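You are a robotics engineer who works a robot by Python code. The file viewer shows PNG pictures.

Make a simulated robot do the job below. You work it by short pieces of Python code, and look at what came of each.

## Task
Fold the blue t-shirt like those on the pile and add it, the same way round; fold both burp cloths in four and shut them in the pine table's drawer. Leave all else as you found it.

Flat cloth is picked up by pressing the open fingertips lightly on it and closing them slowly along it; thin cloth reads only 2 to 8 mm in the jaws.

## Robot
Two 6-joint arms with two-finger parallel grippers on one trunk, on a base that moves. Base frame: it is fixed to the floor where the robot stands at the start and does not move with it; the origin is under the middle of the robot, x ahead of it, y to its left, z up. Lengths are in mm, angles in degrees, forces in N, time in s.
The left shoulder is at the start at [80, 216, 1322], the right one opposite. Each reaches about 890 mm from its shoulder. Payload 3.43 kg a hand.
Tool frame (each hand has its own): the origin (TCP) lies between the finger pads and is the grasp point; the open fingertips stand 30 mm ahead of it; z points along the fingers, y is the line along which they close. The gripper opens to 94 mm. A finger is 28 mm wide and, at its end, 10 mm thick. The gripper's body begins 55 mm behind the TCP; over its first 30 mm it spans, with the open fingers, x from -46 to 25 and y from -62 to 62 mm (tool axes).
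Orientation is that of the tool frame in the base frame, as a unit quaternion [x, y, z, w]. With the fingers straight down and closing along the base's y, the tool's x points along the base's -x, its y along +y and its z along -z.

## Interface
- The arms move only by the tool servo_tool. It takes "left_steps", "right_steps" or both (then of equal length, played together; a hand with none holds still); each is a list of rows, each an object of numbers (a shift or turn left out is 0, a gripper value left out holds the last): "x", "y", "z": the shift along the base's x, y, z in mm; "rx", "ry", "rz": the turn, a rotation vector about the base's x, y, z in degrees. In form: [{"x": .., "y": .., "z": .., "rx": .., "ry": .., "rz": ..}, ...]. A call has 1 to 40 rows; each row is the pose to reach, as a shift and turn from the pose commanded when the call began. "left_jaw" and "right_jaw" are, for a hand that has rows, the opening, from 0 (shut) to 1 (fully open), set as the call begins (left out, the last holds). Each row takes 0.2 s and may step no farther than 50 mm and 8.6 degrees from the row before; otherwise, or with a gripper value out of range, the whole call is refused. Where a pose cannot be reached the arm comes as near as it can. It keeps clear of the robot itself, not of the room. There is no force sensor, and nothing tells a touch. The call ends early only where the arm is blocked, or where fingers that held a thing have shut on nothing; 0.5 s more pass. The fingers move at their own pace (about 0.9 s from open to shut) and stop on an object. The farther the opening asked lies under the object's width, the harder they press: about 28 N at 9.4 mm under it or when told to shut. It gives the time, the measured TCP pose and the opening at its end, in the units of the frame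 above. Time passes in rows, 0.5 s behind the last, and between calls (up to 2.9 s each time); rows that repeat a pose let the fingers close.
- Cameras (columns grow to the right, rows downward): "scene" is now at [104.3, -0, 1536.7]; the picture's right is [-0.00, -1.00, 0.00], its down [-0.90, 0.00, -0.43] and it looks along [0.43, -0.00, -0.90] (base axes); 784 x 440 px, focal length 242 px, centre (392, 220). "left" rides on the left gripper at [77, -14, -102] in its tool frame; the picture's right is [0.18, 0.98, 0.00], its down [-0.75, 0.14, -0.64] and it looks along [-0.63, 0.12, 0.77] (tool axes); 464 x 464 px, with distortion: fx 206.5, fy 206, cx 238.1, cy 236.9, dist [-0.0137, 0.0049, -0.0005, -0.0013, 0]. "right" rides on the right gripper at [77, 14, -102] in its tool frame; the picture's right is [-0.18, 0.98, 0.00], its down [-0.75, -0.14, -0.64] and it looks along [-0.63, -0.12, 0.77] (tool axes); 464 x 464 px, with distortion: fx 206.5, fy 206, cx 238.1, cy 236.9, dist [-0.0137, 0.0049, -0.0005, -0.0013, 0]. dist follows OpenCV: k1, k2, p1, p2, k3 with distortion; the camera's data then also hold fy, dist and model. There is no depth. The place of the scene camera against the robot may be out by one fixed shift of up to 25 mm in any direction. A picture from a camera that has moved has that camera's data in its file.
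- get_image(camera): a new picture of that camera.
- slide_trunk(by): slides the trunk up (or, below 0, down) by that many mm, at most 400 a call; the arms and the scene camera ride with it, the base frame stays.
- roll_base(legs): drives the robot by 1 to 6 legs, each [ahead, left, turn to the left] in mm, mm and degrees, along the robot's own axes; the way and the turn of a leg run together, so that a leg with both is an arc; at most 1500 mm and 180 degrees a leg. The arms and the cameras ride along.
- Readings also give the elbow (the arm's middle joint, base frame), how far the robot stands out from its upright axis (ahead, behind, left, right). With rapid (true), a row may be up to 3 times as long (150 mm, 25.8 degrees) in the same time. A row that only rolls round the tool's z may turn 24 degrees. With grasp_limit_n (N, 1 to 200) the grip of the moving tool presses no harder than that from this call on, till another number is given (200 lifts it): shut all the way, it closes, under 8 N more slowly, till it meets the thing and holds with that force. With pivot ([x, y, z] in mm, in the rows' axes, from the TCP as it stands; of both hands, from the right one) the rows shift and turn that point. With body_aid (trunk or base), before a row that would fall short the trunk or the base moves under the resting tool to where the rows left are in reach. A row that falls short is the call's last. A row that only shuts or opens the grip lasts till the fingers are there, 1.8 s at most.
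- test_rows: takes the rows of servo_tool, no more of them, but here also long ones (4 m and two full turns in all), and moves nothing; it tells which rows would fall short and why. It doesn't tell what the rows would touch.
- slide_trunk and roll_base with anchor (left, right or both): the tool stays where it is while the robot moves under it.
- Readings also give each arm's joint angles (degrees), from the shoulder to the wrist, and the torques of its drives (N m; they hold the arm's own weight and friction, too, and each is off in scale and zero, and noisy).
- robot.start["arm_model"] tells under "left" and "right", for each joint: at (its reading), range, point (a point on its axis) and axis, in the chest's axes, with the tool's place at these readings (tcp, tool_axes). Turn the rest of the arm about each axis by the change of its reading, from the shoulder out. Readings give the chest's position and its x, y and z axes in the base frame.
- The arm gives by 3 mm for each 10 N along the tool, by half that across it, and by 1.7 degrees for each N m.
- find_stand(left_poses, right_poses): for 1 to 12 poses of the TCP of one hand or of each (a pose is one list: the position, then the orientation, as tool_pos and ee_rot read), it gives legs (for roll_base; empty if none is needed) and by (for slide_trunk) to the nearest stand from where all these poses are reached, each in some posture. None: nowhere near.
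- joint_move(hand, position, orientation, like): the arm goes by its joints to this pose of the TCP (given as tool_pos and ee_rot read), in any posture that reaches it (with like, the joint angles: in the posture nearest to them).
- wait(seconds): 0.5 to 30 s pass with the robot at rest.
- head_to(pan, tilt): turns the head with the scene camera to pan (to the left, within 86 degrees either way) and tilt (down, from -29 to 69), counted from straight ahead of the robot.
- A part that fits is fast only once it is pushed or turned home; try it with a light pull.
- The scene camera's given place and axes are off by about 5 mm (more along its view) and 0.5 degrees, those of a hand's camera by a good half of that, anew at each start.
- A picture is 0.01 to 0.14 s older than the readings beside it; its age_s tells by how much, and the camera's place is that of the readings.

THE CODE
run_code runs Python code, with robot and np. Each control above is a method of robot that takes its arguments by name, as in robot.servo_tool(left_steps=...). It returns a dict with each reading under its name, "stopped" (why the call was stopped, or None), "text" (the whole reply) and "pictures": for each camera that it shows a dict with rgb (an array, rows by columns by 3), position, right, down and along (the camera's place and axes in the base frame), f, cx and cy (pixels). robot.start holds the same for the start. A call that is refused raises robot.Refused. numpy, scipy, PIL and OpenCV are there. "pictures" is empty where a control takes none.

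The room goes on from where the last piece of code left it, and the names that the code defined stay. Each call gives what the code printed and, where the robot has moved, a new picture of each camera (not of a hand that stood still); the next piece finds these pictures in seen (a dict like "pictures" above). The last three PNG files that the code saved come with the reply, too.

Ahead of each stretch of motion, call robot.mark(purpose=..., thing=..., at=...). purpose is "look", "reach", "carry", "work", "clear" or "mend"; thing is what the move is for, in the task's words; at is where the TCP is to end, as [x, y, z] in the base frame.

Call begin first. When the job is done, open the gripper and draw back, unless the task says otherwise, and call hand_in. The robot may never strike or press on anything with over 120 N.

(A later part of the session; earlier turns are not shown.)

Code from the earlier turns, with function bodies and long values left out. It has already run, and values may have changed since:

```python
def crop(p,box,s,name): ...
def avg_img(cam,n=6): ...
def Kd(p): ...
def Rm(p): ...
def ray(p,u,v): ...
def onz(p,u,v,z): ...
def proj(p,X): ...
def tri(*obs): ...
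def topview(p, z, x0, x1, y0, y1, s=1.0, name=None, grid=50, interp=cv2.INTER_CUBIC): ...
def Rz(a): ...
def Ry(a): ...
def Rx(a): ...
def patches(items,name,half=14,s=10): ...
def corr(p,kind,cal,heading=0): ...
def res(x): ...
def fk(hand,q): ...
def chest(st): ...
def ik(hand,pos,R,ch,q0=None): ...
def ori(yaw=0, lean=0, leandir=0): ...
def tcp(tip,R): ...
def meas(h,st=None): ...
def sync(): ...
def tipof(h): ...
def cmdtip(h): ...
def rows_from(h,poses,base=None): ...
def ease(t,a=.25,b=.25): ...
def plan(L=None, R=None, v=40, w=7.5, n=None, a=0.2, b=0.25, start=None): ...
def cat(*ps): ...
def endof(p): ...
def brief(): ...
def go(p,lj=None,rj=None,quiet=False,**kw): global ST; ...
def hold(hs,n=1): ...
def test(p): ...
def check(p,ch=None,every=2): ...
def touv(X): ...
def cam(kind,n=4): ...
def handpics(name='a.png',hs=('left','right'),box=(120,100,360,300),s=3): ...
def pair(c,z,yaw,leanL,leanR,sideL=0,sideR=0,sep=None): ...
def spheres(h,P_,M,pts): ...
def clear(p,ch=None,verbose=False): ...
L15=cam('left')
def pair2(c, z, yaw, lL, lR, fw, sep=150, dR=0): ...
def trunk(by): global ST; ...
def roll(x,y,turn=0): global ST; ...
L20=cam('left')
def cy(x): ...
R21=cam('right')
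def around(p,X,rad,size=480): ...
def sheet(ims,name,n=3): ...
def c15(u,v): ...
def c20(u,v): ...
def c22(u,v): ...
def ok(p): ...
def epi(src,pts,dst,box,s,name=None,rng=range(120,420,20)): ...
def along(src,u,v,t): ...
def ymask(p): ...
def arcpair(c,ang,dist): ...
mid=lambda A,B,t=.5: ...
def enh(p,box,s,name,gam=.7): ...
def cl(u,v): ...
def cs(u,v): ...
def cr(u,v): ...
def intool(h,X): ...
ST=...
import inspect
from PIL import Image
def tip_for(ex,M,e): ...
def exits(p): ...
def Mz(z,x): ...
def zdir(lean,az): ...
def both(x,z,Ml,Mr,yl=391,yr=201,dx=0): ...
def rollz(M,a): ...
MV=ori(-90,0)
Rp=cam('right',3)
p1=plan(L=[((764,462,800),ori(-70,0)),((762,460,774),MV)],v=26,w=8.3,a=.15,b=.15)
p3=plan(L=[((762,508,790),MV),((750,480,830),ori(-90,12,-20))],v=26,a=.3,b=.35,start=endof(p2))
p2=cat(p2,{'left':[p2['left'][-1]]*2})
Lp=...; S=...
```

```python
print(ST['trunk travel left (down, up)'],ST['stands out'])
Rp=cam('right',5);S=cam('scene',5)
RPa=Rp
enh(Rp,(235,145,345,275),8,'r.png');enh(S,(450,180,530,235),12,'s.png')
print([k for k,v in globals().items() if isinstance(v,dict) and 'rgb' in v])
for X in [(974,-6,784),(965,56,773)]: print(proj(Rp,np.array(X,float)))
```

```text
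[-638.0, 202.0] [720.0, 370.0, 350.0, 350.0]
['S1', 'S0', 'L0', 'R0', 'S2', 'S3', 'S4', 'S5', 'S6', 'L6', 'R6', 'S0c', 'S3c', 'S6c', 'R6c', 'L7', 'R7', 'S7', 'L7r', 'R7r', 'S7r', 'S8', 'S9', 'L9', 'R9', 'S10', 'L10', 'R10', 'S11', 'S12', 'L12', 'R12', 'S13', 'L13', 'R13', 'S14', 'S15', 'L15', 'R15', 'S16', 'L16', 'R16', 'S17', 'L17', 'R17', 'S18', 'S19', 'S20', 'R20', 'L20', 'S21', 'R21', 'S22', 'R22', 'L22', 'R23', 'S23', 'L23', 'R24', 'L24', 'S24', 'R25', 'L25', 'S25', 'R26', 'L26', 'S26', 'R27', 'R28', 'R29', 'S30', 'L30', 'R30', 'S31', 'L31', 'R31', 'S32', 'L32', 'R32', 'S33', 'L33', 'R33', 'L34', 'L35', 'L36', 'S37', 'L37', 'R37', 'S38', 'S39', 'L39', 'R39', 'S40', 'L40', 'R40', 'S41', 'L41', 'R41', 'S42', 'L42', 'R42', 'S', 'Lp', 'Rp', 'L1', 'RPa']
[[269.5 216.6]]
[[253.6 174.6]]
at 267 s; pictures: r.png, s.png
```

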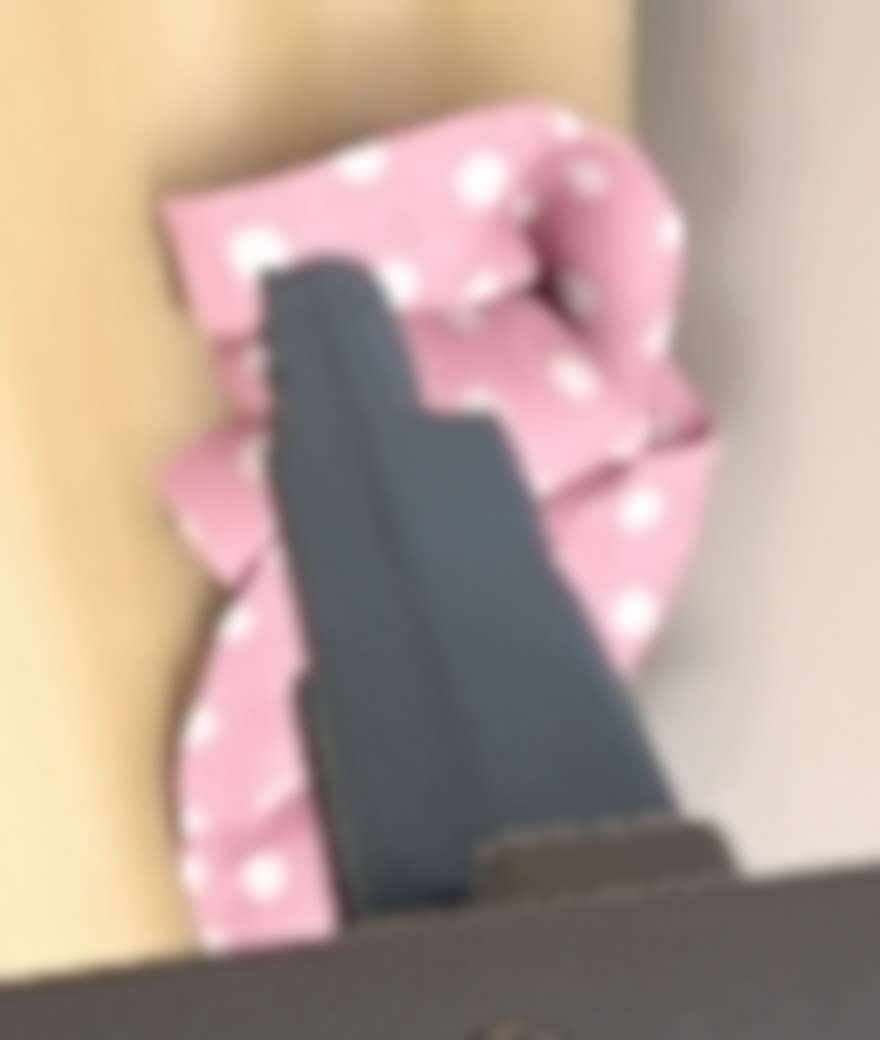

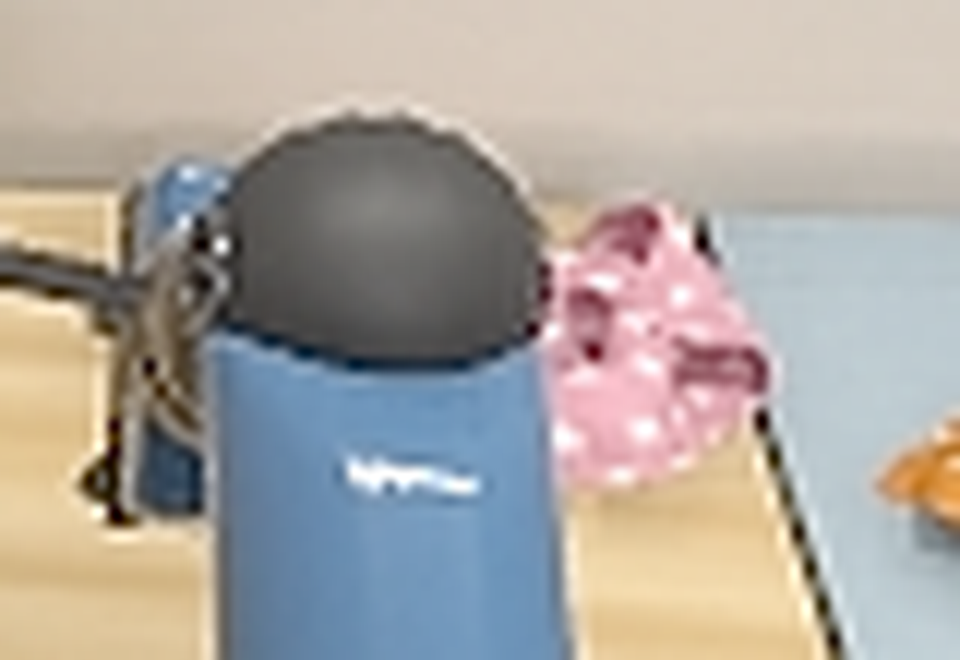

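```python
C0=np.array([1010,-30,785.])
def pmask(im):
    im=im.astype(int);r,g,b=im[...,0],im[...,1],im[...,2]
    return (r>130)&(r-g>35)&(b-g>3)
res=[]
for k,v in list(globals().items()):
    if isinstance(v,dict) and 'rgb' in v:
        try:
            if (C0-np.array(v['position']))@np.array(v['along'])<20: continue
            uv=proj(v,C0)[0];H,W_=v['rgb'].shape[:2]
            if 0<uv[0]<W_ and 0<uv[1]<H:
                d=np.linalg.norm(C0-np.array(v['position']));r=int(130*v['f']/d*1.3)
                m=pmask(v['rgb'][max(0,int(uv[1])-r):int(uv[1])+r,max(0,int(uv[0])-r):int(uv[0])+r]).sum()
                res.append((int(m),k,int(d),np.round(v['position']).tolist()))
        except Exception as e: pass
res.sort(reverse=True)
for r in res[:14]: print(r)
ims=[around(globals()[r[1]],C0,135,520) for r in res[:6]]
sheet(ims,'a.png',3)
```

```text
(5087, 'R20', 518, [679.0, -235.0, 1126.0])
(4878, 'R21', 480, [650.0, -234.0, 1029.0])
(4652, 'R23', 302, [795.0, 97.0, 955.0])
(4108, 'L15', 457, [662.0, 114.0, 1044.0])
(3571, 'L20', 503, [676.0, -52.0, 1161.0])
(3187, 'R42', 515, [702.0, 237.0, 1101.0])
(2794, 'L22', 638, [411.0, -40.0, 1008.0])
(2638, 'Rp', 320, [840.0, 160.0, 979.0])
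(2638, 'RPa', 320, [840.0, 160.0, 979.0])
(2280, 'L13', 413, [677.0, 177.0, 917.0])
(1961, 'R22', 671, [409.0, -260.0, 976.0])
(1818, 'S1', 1228, [63.0, 90.0, 1558.0])
(1666, 'S3', 1233, [62.0, 112.0, 1561.0])
(1524, 'S3c', 1247, [52.0, 91.0, 1575.0])
at 267 s; pictures: a.png
```

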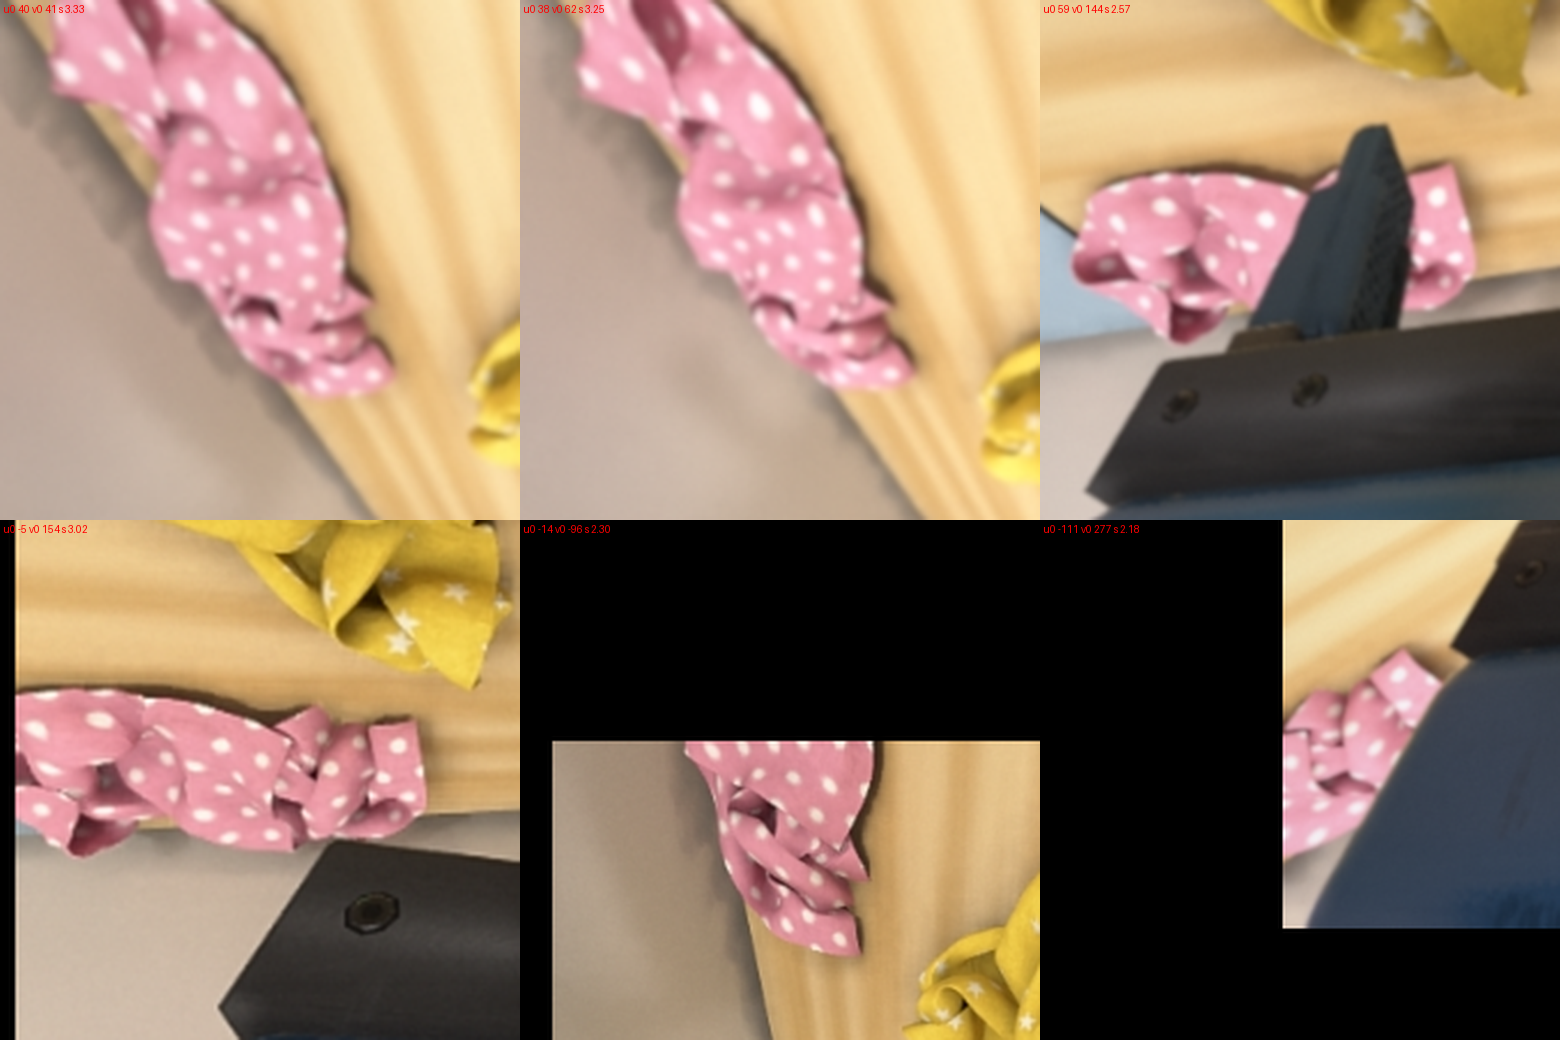

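```python
MR11=ori(-105,45,-15)
p=plan(R=[((915,-22,838),MR11)],v=28,w=6,a=.3,b=.4)
clear(p);check(p,every=4)
if ok(p):
    robot.mark(purpose='reach',thing='corner of the pink burp cloth',at=[float(x) for x in p['right'][-1][0]])
    go(p,rj=40)
    Rp=cam('right',5);RPb=Rp;S=cam('scene',4)
    Image.fromarray(Rp['rgb'].astype('uint8')).resize((928,928),Image.LANCZOS).save('r.png')
    sheet([around(Rp,np.array([995,15,780.]),75,900)],'r2.png',1)
```

```text
arm gap [260, 273, 291, 310, 321, 321, 321]
over table [136, 130, 120, 111, 102, 97, 95]
right 0 [880.  80. 884.] q [ -2.  23.   0.  86.  -2. -77.  94.] err 0.0 elbow [458.  63. 988.]
right 4 [892.  -1. 863.] q [  4.  20.   0.  83.  -8. -61. 101.] err 0.0 elbow [439.  46. 978.]
right 6 [895. -17. 859.] q [  5.  19.   0.  82.  -9. -57. 103.] err 0.0 elbow [437.  43. 977.]
t 268.4 stopped None chest [198.1, 267.5, 1306.2]
  left tip [749.3 479.4 828.9] cmd [750. 480. 830.] w 49.5 q [0.7, 14.1, 0.0, 99.8, 4.7, -102.8, -90.4] tq [0.72, 12.62, 0.57, 5.83, 0.1, 0.14, -0.02] elbow [398.0, 488.0, 964.0]
  right tip [914.1 -22.7 837.7] cmd [915. -22. 838.] w 40.6 q [5.0, 19.5, 0.0, 82.2, -9.1, -58.1, 103.0] tq [-0.1, 15.62, 0.07, 7.72, -0.19, 0.77, -0.02] elbow [437.0, 42.0, 977.0]
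at 268 s; pictures: scene, right, r.png, r2.png
```

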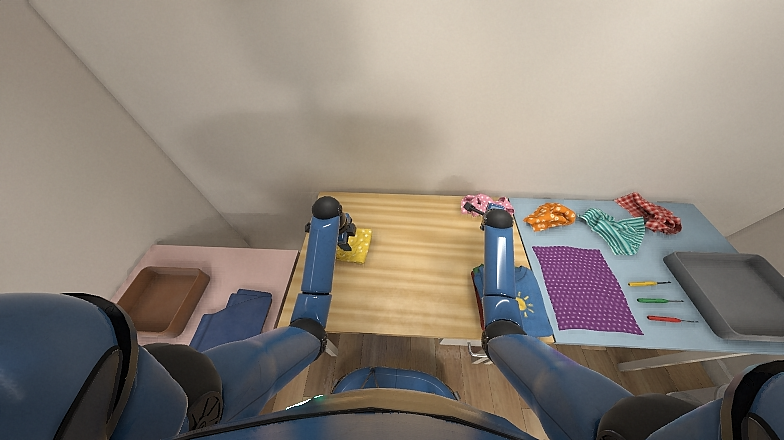

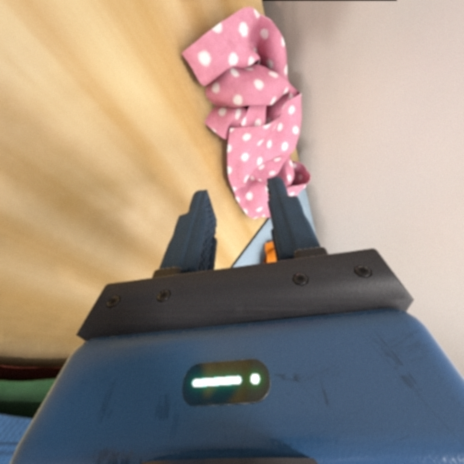

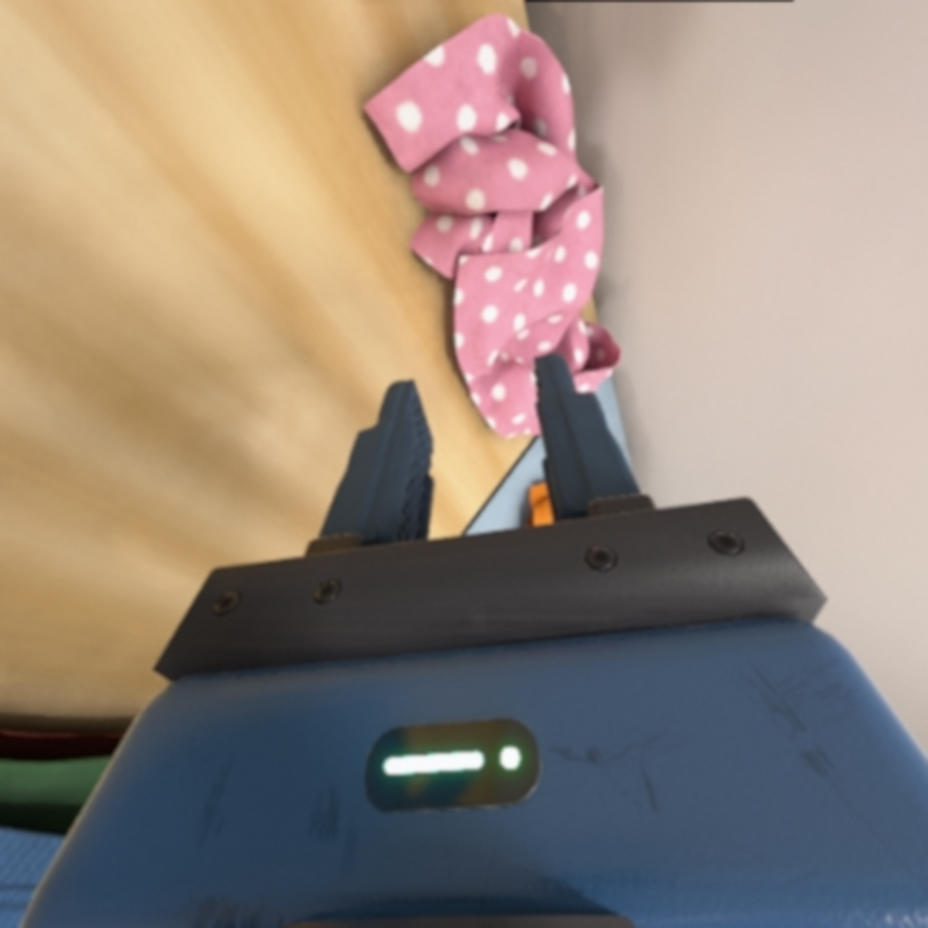

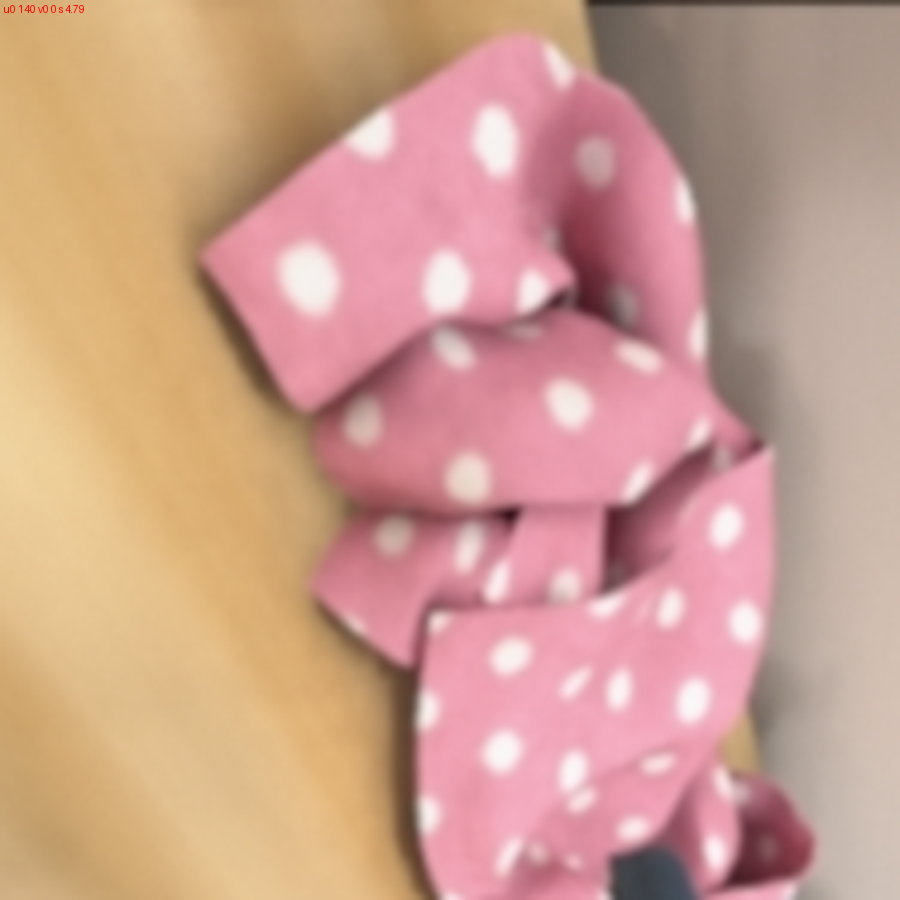

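```python
def A(u,v): return (RPa,235+u/8-.5,145+v/8-.5)
def B_(u,v): return (RPb,140+u/4.79-.5,0+v/4.79-.5)
def L15_(u,v): return (L15,-5+u/3.02-.5,154+(v-520)/3.02-.5)
print('C2',tri(A(162,203),B_(200,258)),tri(A(162,203),B_(200,258),L15_(416,718)))
print('dot1',tri(A(258,250),B_(308,278)),tri(B_(308,278),L15_(397,745)))
print('end fold',tri(A(208,338),B_(302,412)),tri(B_(302,412),L15_(370,726)))
print('edge dot',tri(A(360,150),B_(365,122)))
print('dot2',tri(A(480,180),B_(495,140)))
print('dot3',tri(A(397,283),B_(446,283)))
print('C1',tri(B_(428,612),L15_(292,742)))
print('tip3',tri(A(160,480),B_(313,590)),tri(B_(313,590),L15_(320,705)))
print('C1 edge dots',tri(B_(502,750),L15_(222,745)))
topview(RPb,776,920,1110,-130,100,4.2,'t.png',grid=20)
```

```text
C2 (array([974.4,  55.8, 762. ]), [0.0, 0.0]) (array([974.1,  55.6, 762.8]), [0.5, 0.3, 0.8])
dot1 (array([983.9,  47.4, 773.6]), [0.2, 0.2]) (array([976.4,  47.6, 783.2]), [1.2, 1.2])
end fold (array([978.3,  31.4, 764.7]), [0.2, 0.2]) (array([974.9,  31.8, 769.9]), [0.7, 0.7])
edge dot (array([999.8,  59.6, 780.4]), [0.1, 0.1])
dot2 (array([1018.1,   49.7,  787.1]), [0.3, 0.3])
dot3 (array([1002.1,   37.7,  784.4]), [0.2, 0.2])
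C1 (array([974.7,  -4.1, 782.4]), [1.5, 1.5])
tip3 (array([968.8,   4.8, 757.4]), [0.0, 0.0]) (array([965.3,   6.8, 763.1]), [0.1, 0.1])
C1 edge dots (array([981.9, -39.6, 778.8]), [1.4, 1.4])
at 268 s; pictures: t.png
```

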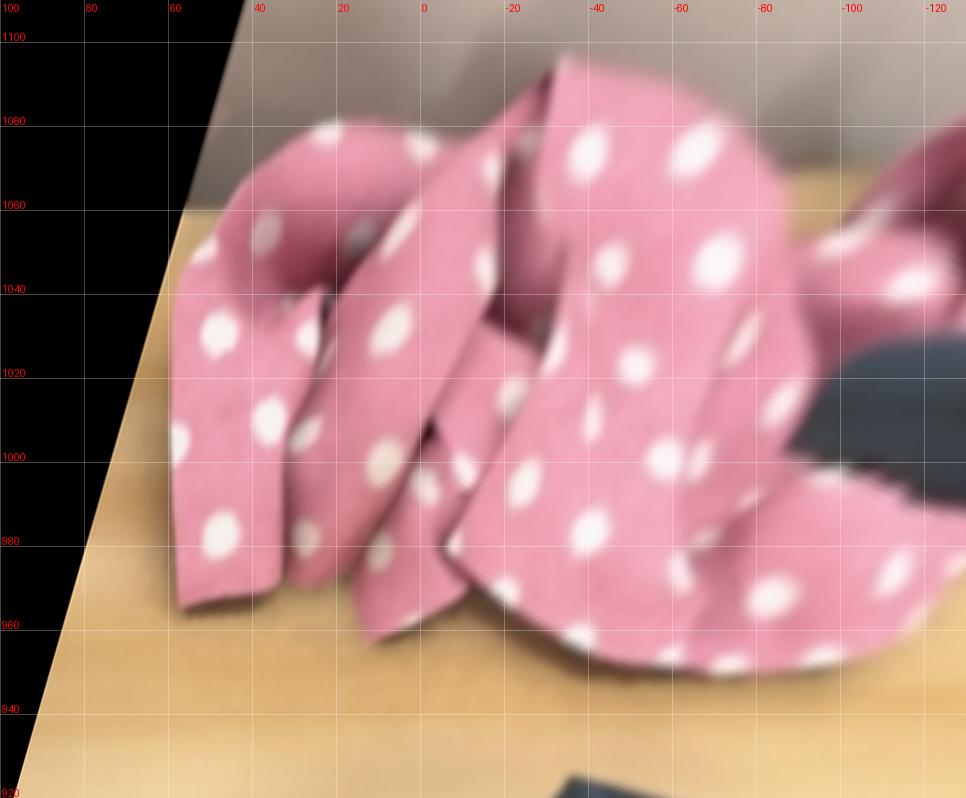

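```python
Cc=np.array([978,-22,780.])
ims=[around(RPb,Cc,48,760),around(L15,Cc,48,760),around(R21,Cc,48,760),around(L20,Cc,48,760)]
sheet(ims,'a.png',2)
```

```text
at 268 s; pictures: a.png
```

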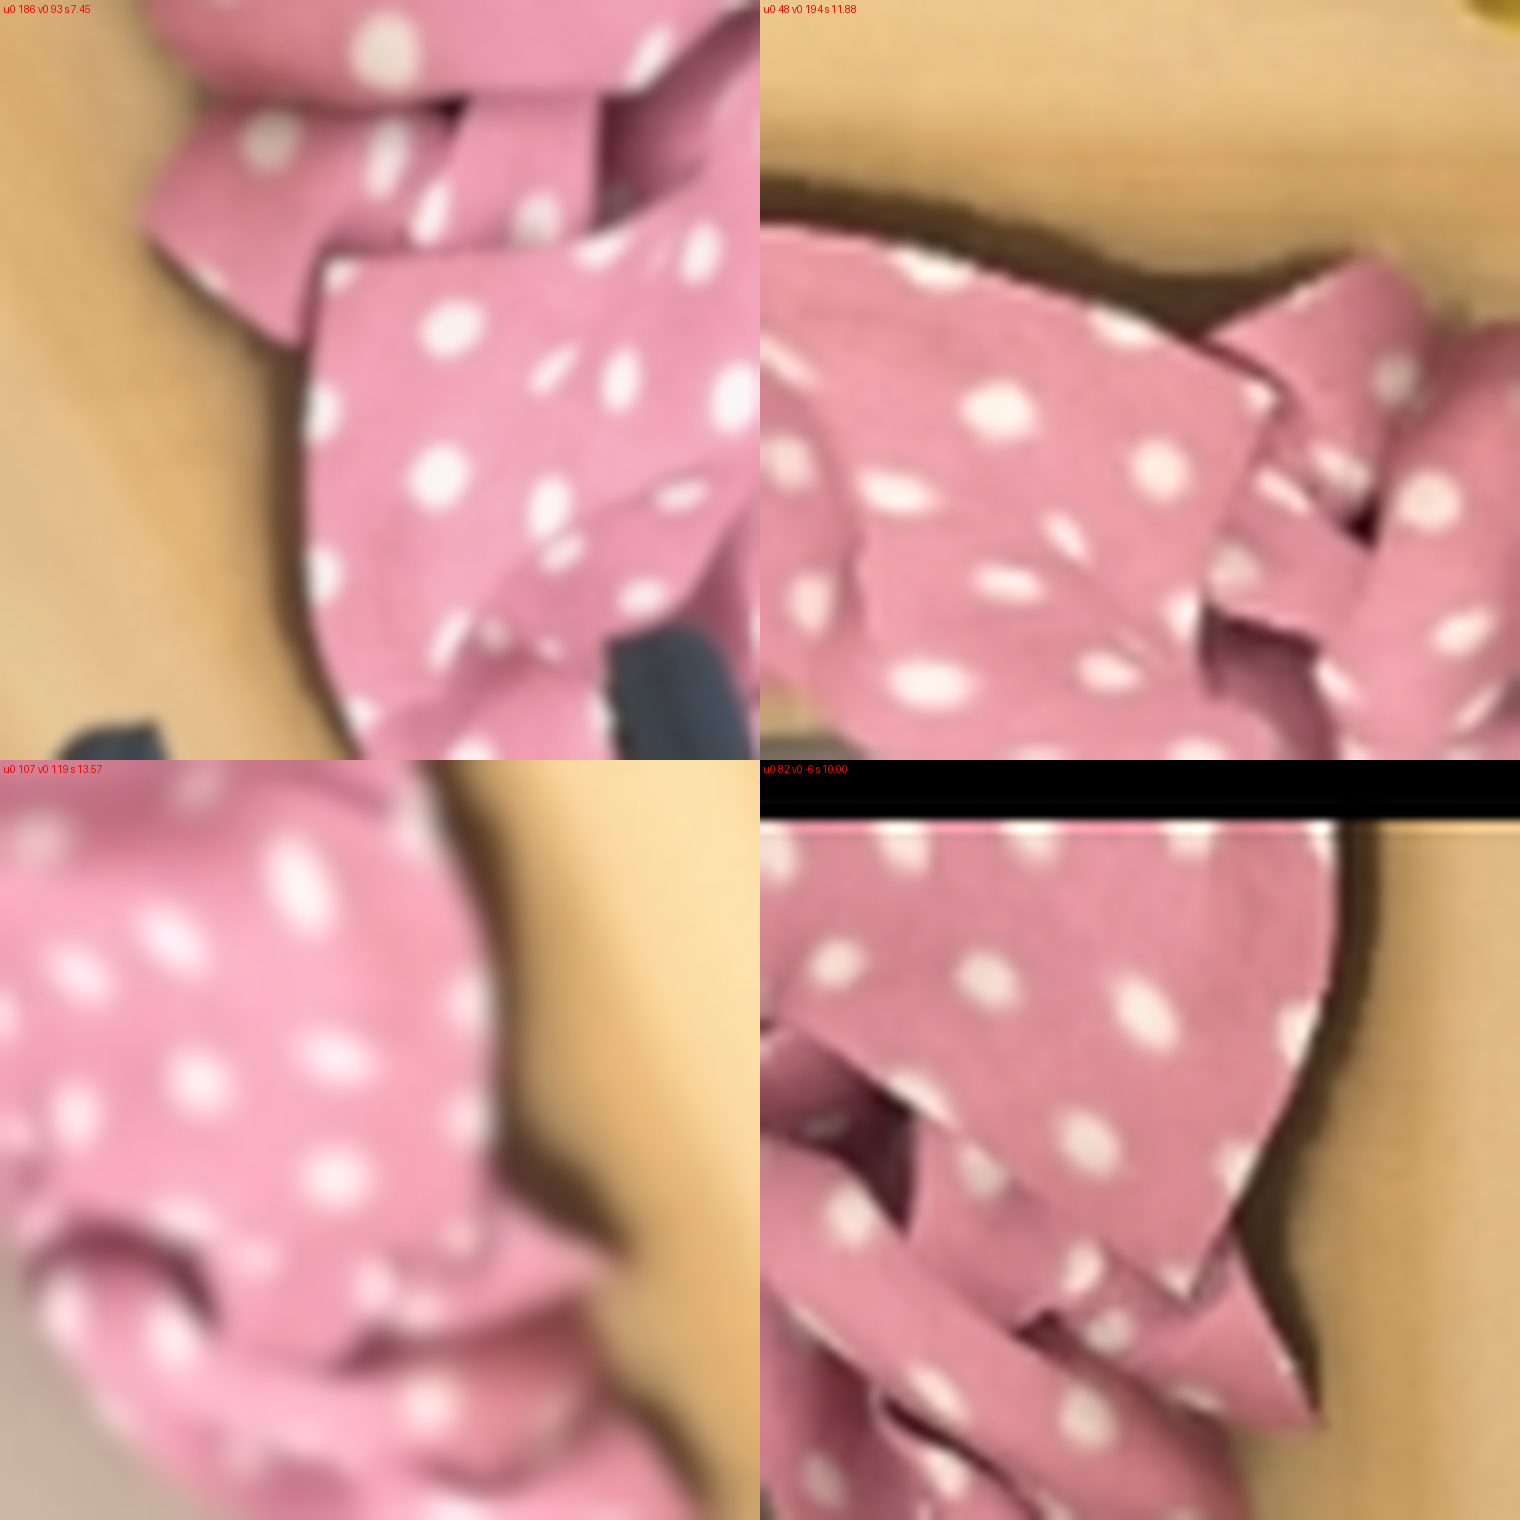

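```python
a=lambda u,v:(RPb,186+u/7.45-.5,93+v/7.45-.5)
b=lambda u,v:(L15,48+(u-760)/11.88-.5,194+v/11.88-.5)
c=lambda u,v:(R21,107+u/13.57-.5,119+(v-760)/13.57-.5)
d=lambda u,v:(L20,82+(u-760)/10-.5,-6+(v-760)/10-.5)
for n,o in [('corner dot',(a(338,272),b(1258,395),c(462,1238),d(1180,1280))),('edge dot1',(a(320,410),b(1122,328),c(467,1118),d(1235,1170))),('edge dot2',(a(322,573),b(935,270),c(470,1003),d(1295,1030))),
 ('in1',(a(452,328),b(1160,468),c(335,1178),d(1090,1142))),('in2',(a(438,478),b(998,410),c(337,1057),d(1145,1012))),('in3',(a(553,367),b(1066,537),c(198,1082),d(988,980))),
 ('lobe dot',(a(270,142),b(1395,380),d(1195,1395))),('lobe dot2',(a(388,160),b(1340,470),d(1108,1328))),('lobe tip',(a(140,218),b(1378,252),c(615,1268),d(1312,1425))),('lobe edge dot',(a(205,278),b(1300,298),d(1285,1362))),('lobe3',(a(430,212),b(1282,492),d(1082,1268)))]:
    print(n,tri(*o))
```

```text
corner dot (array([976.3,  -7.3, 779.5]), [1.6, 2.1, 1.1, 1.4])
edge dot1 (array([970.2, -23. , 773. ]), [1.5, 2.1, 0.6, 1.4])
edge dot2 (array([959.4, -41.4, 772.6]), [1.6, 2.0, 0.6, 1.4])
in1 (array([985.2, -20.1, 786.3]), [1.6, 1.9, 0.5, 1.1])
in2 (array([976.8, -37.2, 782.7]), [1.7, 2.1, 0.7, 1.1])
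in3 (array([998. , -34. , 788.6]), [1.7, 2.2, 0.6, 0.9])
lobe dot (array([977.5,   8.2, 776.1]), [1.5, 1.4, 1.2])
lobe dot2 (array([983.5,   2.2, 788. ]), [1.7, 1.6, 1.3])
lobe tip (array([965.3,   6.7, 763.2]), [1.1, 1.3, 1.6, 1.6])
lobe edge dot (array([963.1,  -0.5, 773. ]), [1.8, 1.9, 1.4])
lobe3 (array([984.5,  -4.5, 791.1]), [1.7, 1.7, 1.1])
at 268 s; pictures: none, as the robot has not moved
```

```python
S=cam('scene',3)
for z in (150,250,350): print(z,np.round(onz(S,372,369,z)),np.round(onz(S,392,367,z)),np.round(onz(S,333,391,z)),np.round(onz(S,458,395,z)))
enh(S,(300,320,500,440),5,'s.png')
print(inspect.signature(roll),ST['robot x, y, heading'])
c,C=chest(ST)
for dx in (80,90,100):
    M=ori(-90,3,0);q,e,pts=ik('right',tcp(np.array([981,50,760.]),M),M,(c+[dx,-15,0],C),ST['right_joint angles']);print(dx,np.round(q),e)
```

```text
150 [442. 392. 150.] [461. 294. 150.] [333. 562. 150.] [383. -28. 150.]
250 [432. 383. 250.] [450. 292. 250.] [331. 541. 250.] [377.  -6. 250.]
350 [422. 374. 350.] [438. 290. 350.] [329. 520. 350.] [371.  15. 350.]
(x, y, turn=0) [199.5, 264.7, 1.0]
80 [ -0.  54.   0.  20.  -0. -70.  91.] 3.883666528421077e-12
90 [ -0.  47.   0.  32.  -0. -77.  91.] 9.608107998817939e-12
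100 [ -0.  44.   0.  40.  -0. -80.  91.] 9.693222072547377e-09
at 268 s; pictures: s.png
```

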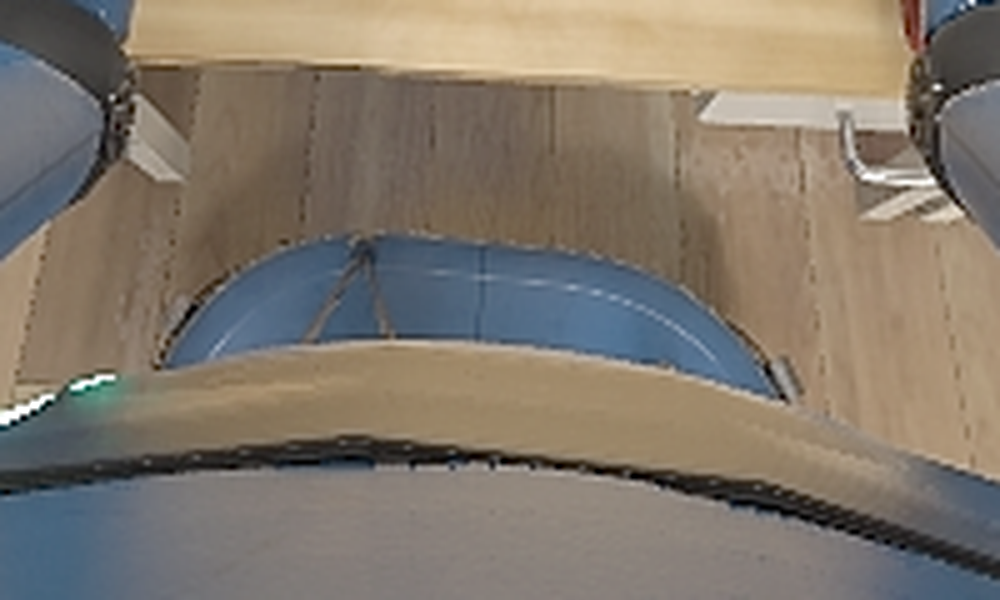

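```python
robot.mark(purpose='reach',thing='corner of the pink burp cloth',at=[978,52,832])
ST=robot.roll_base(legs=[[92,-17,0]]);print(ST['stopped'],ST['robot x, y, heading']);sync()
MP=ori(-90,3,0)
p=plan(R=[((975,54,808),MP)],v=26,w=6.5,a=.25,b=.35)
clear(p);check(p,every=4)
if ok(p):
    go(p,rj=40)
    Rp=cam('right',5);RPc=Rp;S=cam('scene',3)
    Image.fromarray(Rp['rgb'].astype('uint8')).resize((928,928),Image.LANCZOS).save('r.png')
    sheet([around(Rp,np.array([995,45,775.]),55,900)],'r2.png',1)
```

```text
None [288.3, 250.0, 1.0]
arm gap [321, 321, 321, 318, 309, 301, 293, 287, 283, 282]
over table [96, 100, 105, 110, 115, 118, 121, 122, 123, 123]
right 0 [986. -30. 858.] q [  5.  20.   0.  82.  -9. -59. 102.] err 0.0 elbow [533.  27. 978.]
right 4 [979.  13. 849.] q [  2.  29.   0.  73.  -4. -80.  96.] err 0.0 elbow [ 584.   34. 1008.]
right 8 [974.  52. 839.] q [ -0.  41.   0.  53.  -0. -90.  92.] err 0.0 elbow [ 641.   45. 1058.]
right 9 [973.  54. 838.] q [ -1.  42.   0.  52.  -0. -90.  92.] err 0.0 elbow [ 644.   45. 1061.]
t 273.0 stopped None chest [290.3, 252.2, 1306.2]
  left tip [841.5 464.  829. ] cmd [842.2 463.8 828.5] w 49.5 q [0.7, 14.1, 0.0, 99.8, 4.7, -102.8, -90.4] tq [0.51, 12.94, 0.2, 5.99, 0.07, 0.17, 0.03] elbow [491.0, 473.0, 964.0]
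  right tip [974.3  54.8 808.8] cmd [975.  54. 808.] w 40.6 q [-0.6, 41.7, 0.0, 52.0, 0.0, -90.6, 91.7] tq [0.15, 21.08, 0.16, 6.8, -0.02, 0.08, -0.02] elbow [642.0, 46.0, 1060.0]
at 273 s; pictures: scene, right, left, r.png, r2.png
```

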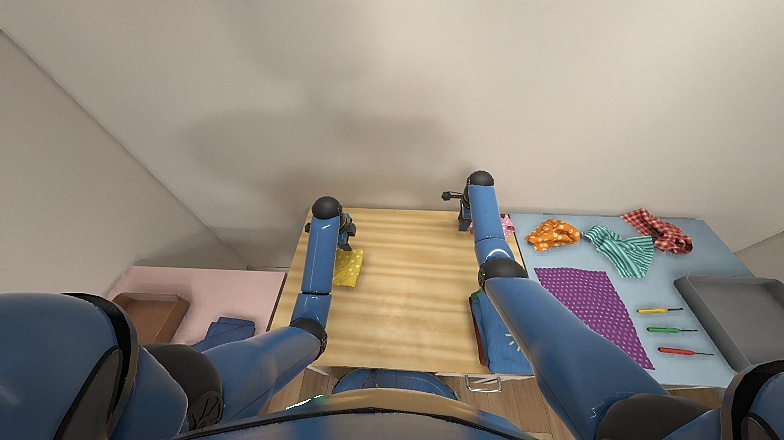

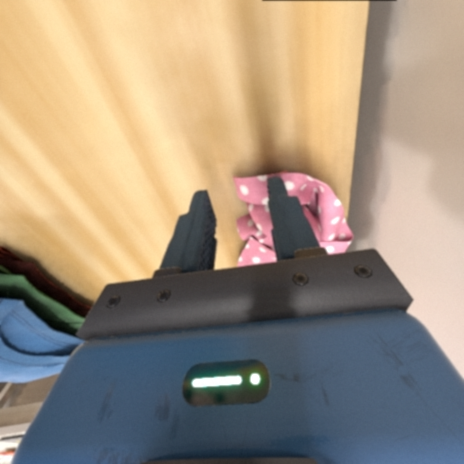

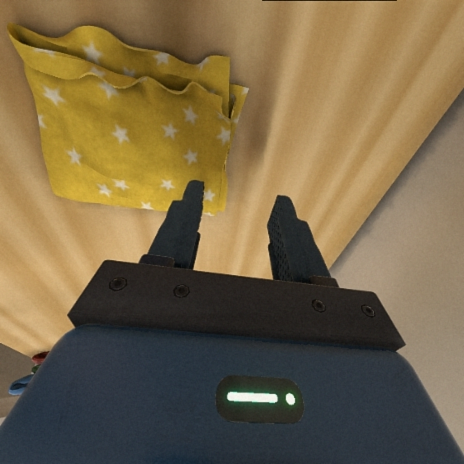

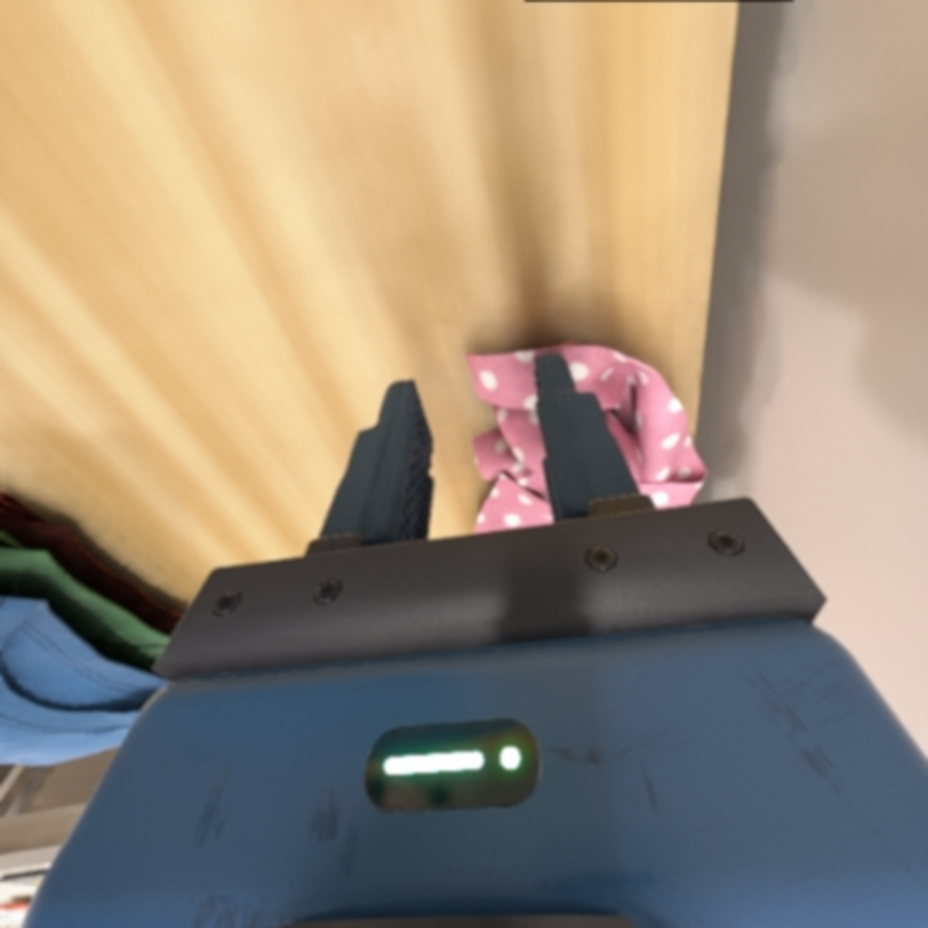

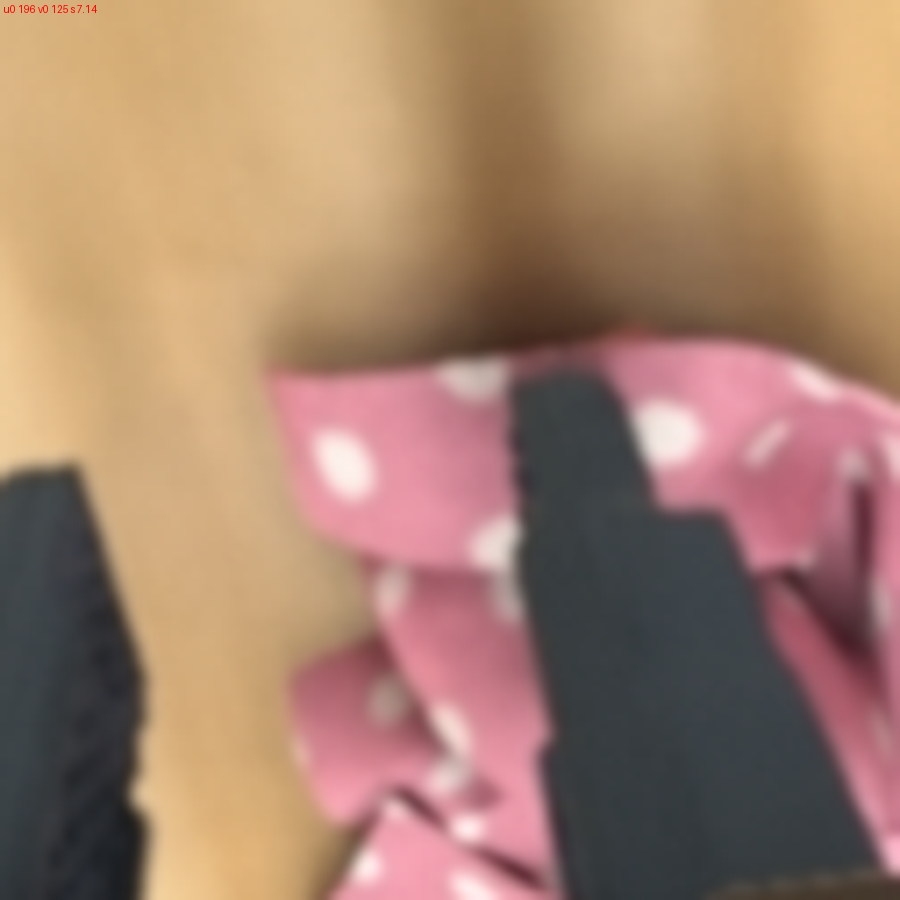

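```python
Rp=cam('right',3)
e=lambda u,v:(Rp,196+u/7.14-.5,125+v/7.14-.5)
print('C2',tri(e(267,370),B_(200,258),L15_(416,718)),onz(*e(267,370),764))
print('dot1',tri(e(345,463),B_(308,278)))
print('edge dot',tri(e(472,362),B_(365,122)))
print('end',tri(e(308,520),B_(302,412)))
print('under',onz(*e(640,325),764))
g=np.array([977,50,760.0])
p=plan(R=[(g+[0,1,20],MP),(g,MP)],v=14,a=.3,b=.45)
if ok(p):
    robot.mark(purpose='reach',thing='corner of the pink burp cloth',at=[float(x) for x in p['right'][-1][0]])
    go(p,rj=40)
    Rp=cam('right',3);enh(Rp,(150,110,370,280),4,'r.png')
```

```text
C2 (array([973.4,  55.7, 763.8]), [0.3, 0.3, 0.6]) [973.4  56.1 764. ]
dot1 (array([981.1,  48.1, 777.3]), [0.2, 0.2])
edge dot (array([997.2,  60. , 783.1]), [0.3, 0.3])
end (array([975.5,  33.9, 767.2]), [2.1, 2.1])
under [1020.    52.4  764. ]
t 274.5 stopped None chest [289.3, 252.4, 1306.3]
  left tip [840.9 464.1 829.4] cmd [842.2 463.8 828.5] w 49.5 q [0.7, 14.1, 0.0, 99.8, 4.7, -102.8, -90.4] tq [0.71, 13.21, -0.07, 5.98, 0.02, 0.18, -0.03] elbow [491.0, 473.0, 964.0]
  right tip [976.3  50.5 763. ] cmd [977.  50. 760.] w 40.6 q [-0.2, 44.2, 0.0, 39.0, -0.1, -79.8, 91.3] tq [-0.47, 18.86, 0.1, 5.88, -0.01, 0.11, 0.03] elbow [653.0, 44.0, 1072.0]
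at 275 s; pictures: scene, right, r.png
```

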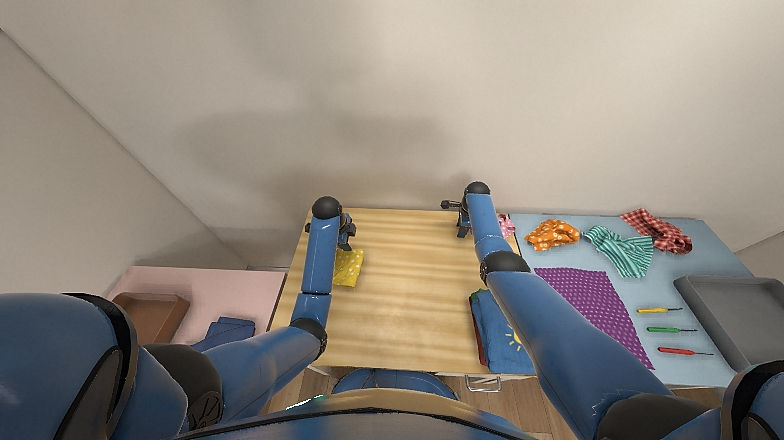

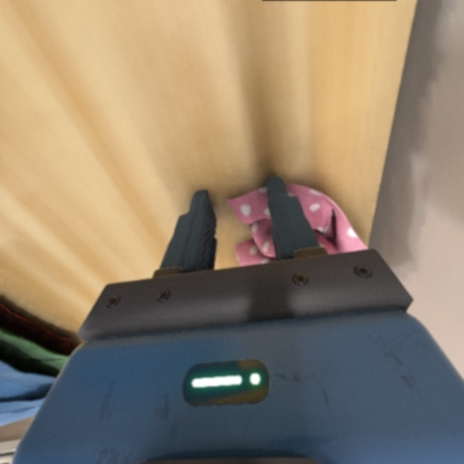

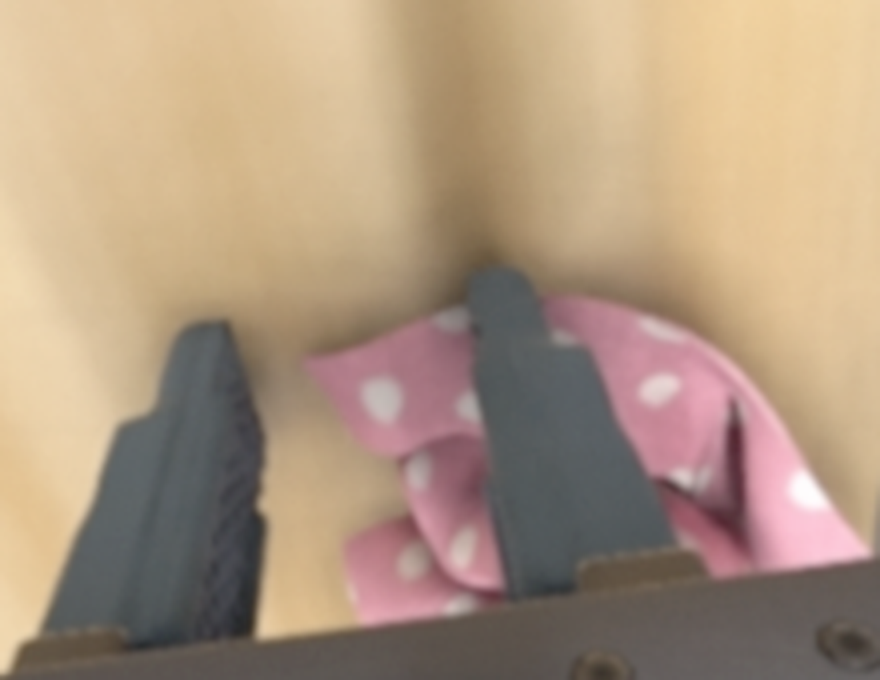

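```python
MP5=ori(-90,5.5,0)
p={'right':[(tcp(np.array([976.5,50,760.3]),MP5),MP5)]*4}
go(p,rj=0,grasp_limit_n=25)
Rp=cam('right',3);enh(Rp,(150,110,370,280),4,'r.png')
```

```text
t 276.5 stopped None chest [289.5, 252.4, 1306.2]
  left tip [840.9 464.2 829.3] cmd [842.2 463.8 828.5] w 49.5 q [0.7, 14.1, 0.0, 99.8, 4.7, -102.8, -90.4] tq [0.22, 12.78, 0.38, 5.9, 0.04, 0.18, 0.04] elbow [491.0, 473.0, 964.0]
  right tip [976.6  50.7 762.9] cmd [976.5  50.  760.3] w 2.0 q [-0.3, 41.3, 0.0, 44.3, -0.2, -80.0, 91.2] tq [-0.17, 18.61, -0.09, 5.37, -0.08, 0.02, 0.06] elbow [640.0, 44.0, 1058.0]
at 277 s; pictures: scene, right, r.png
```

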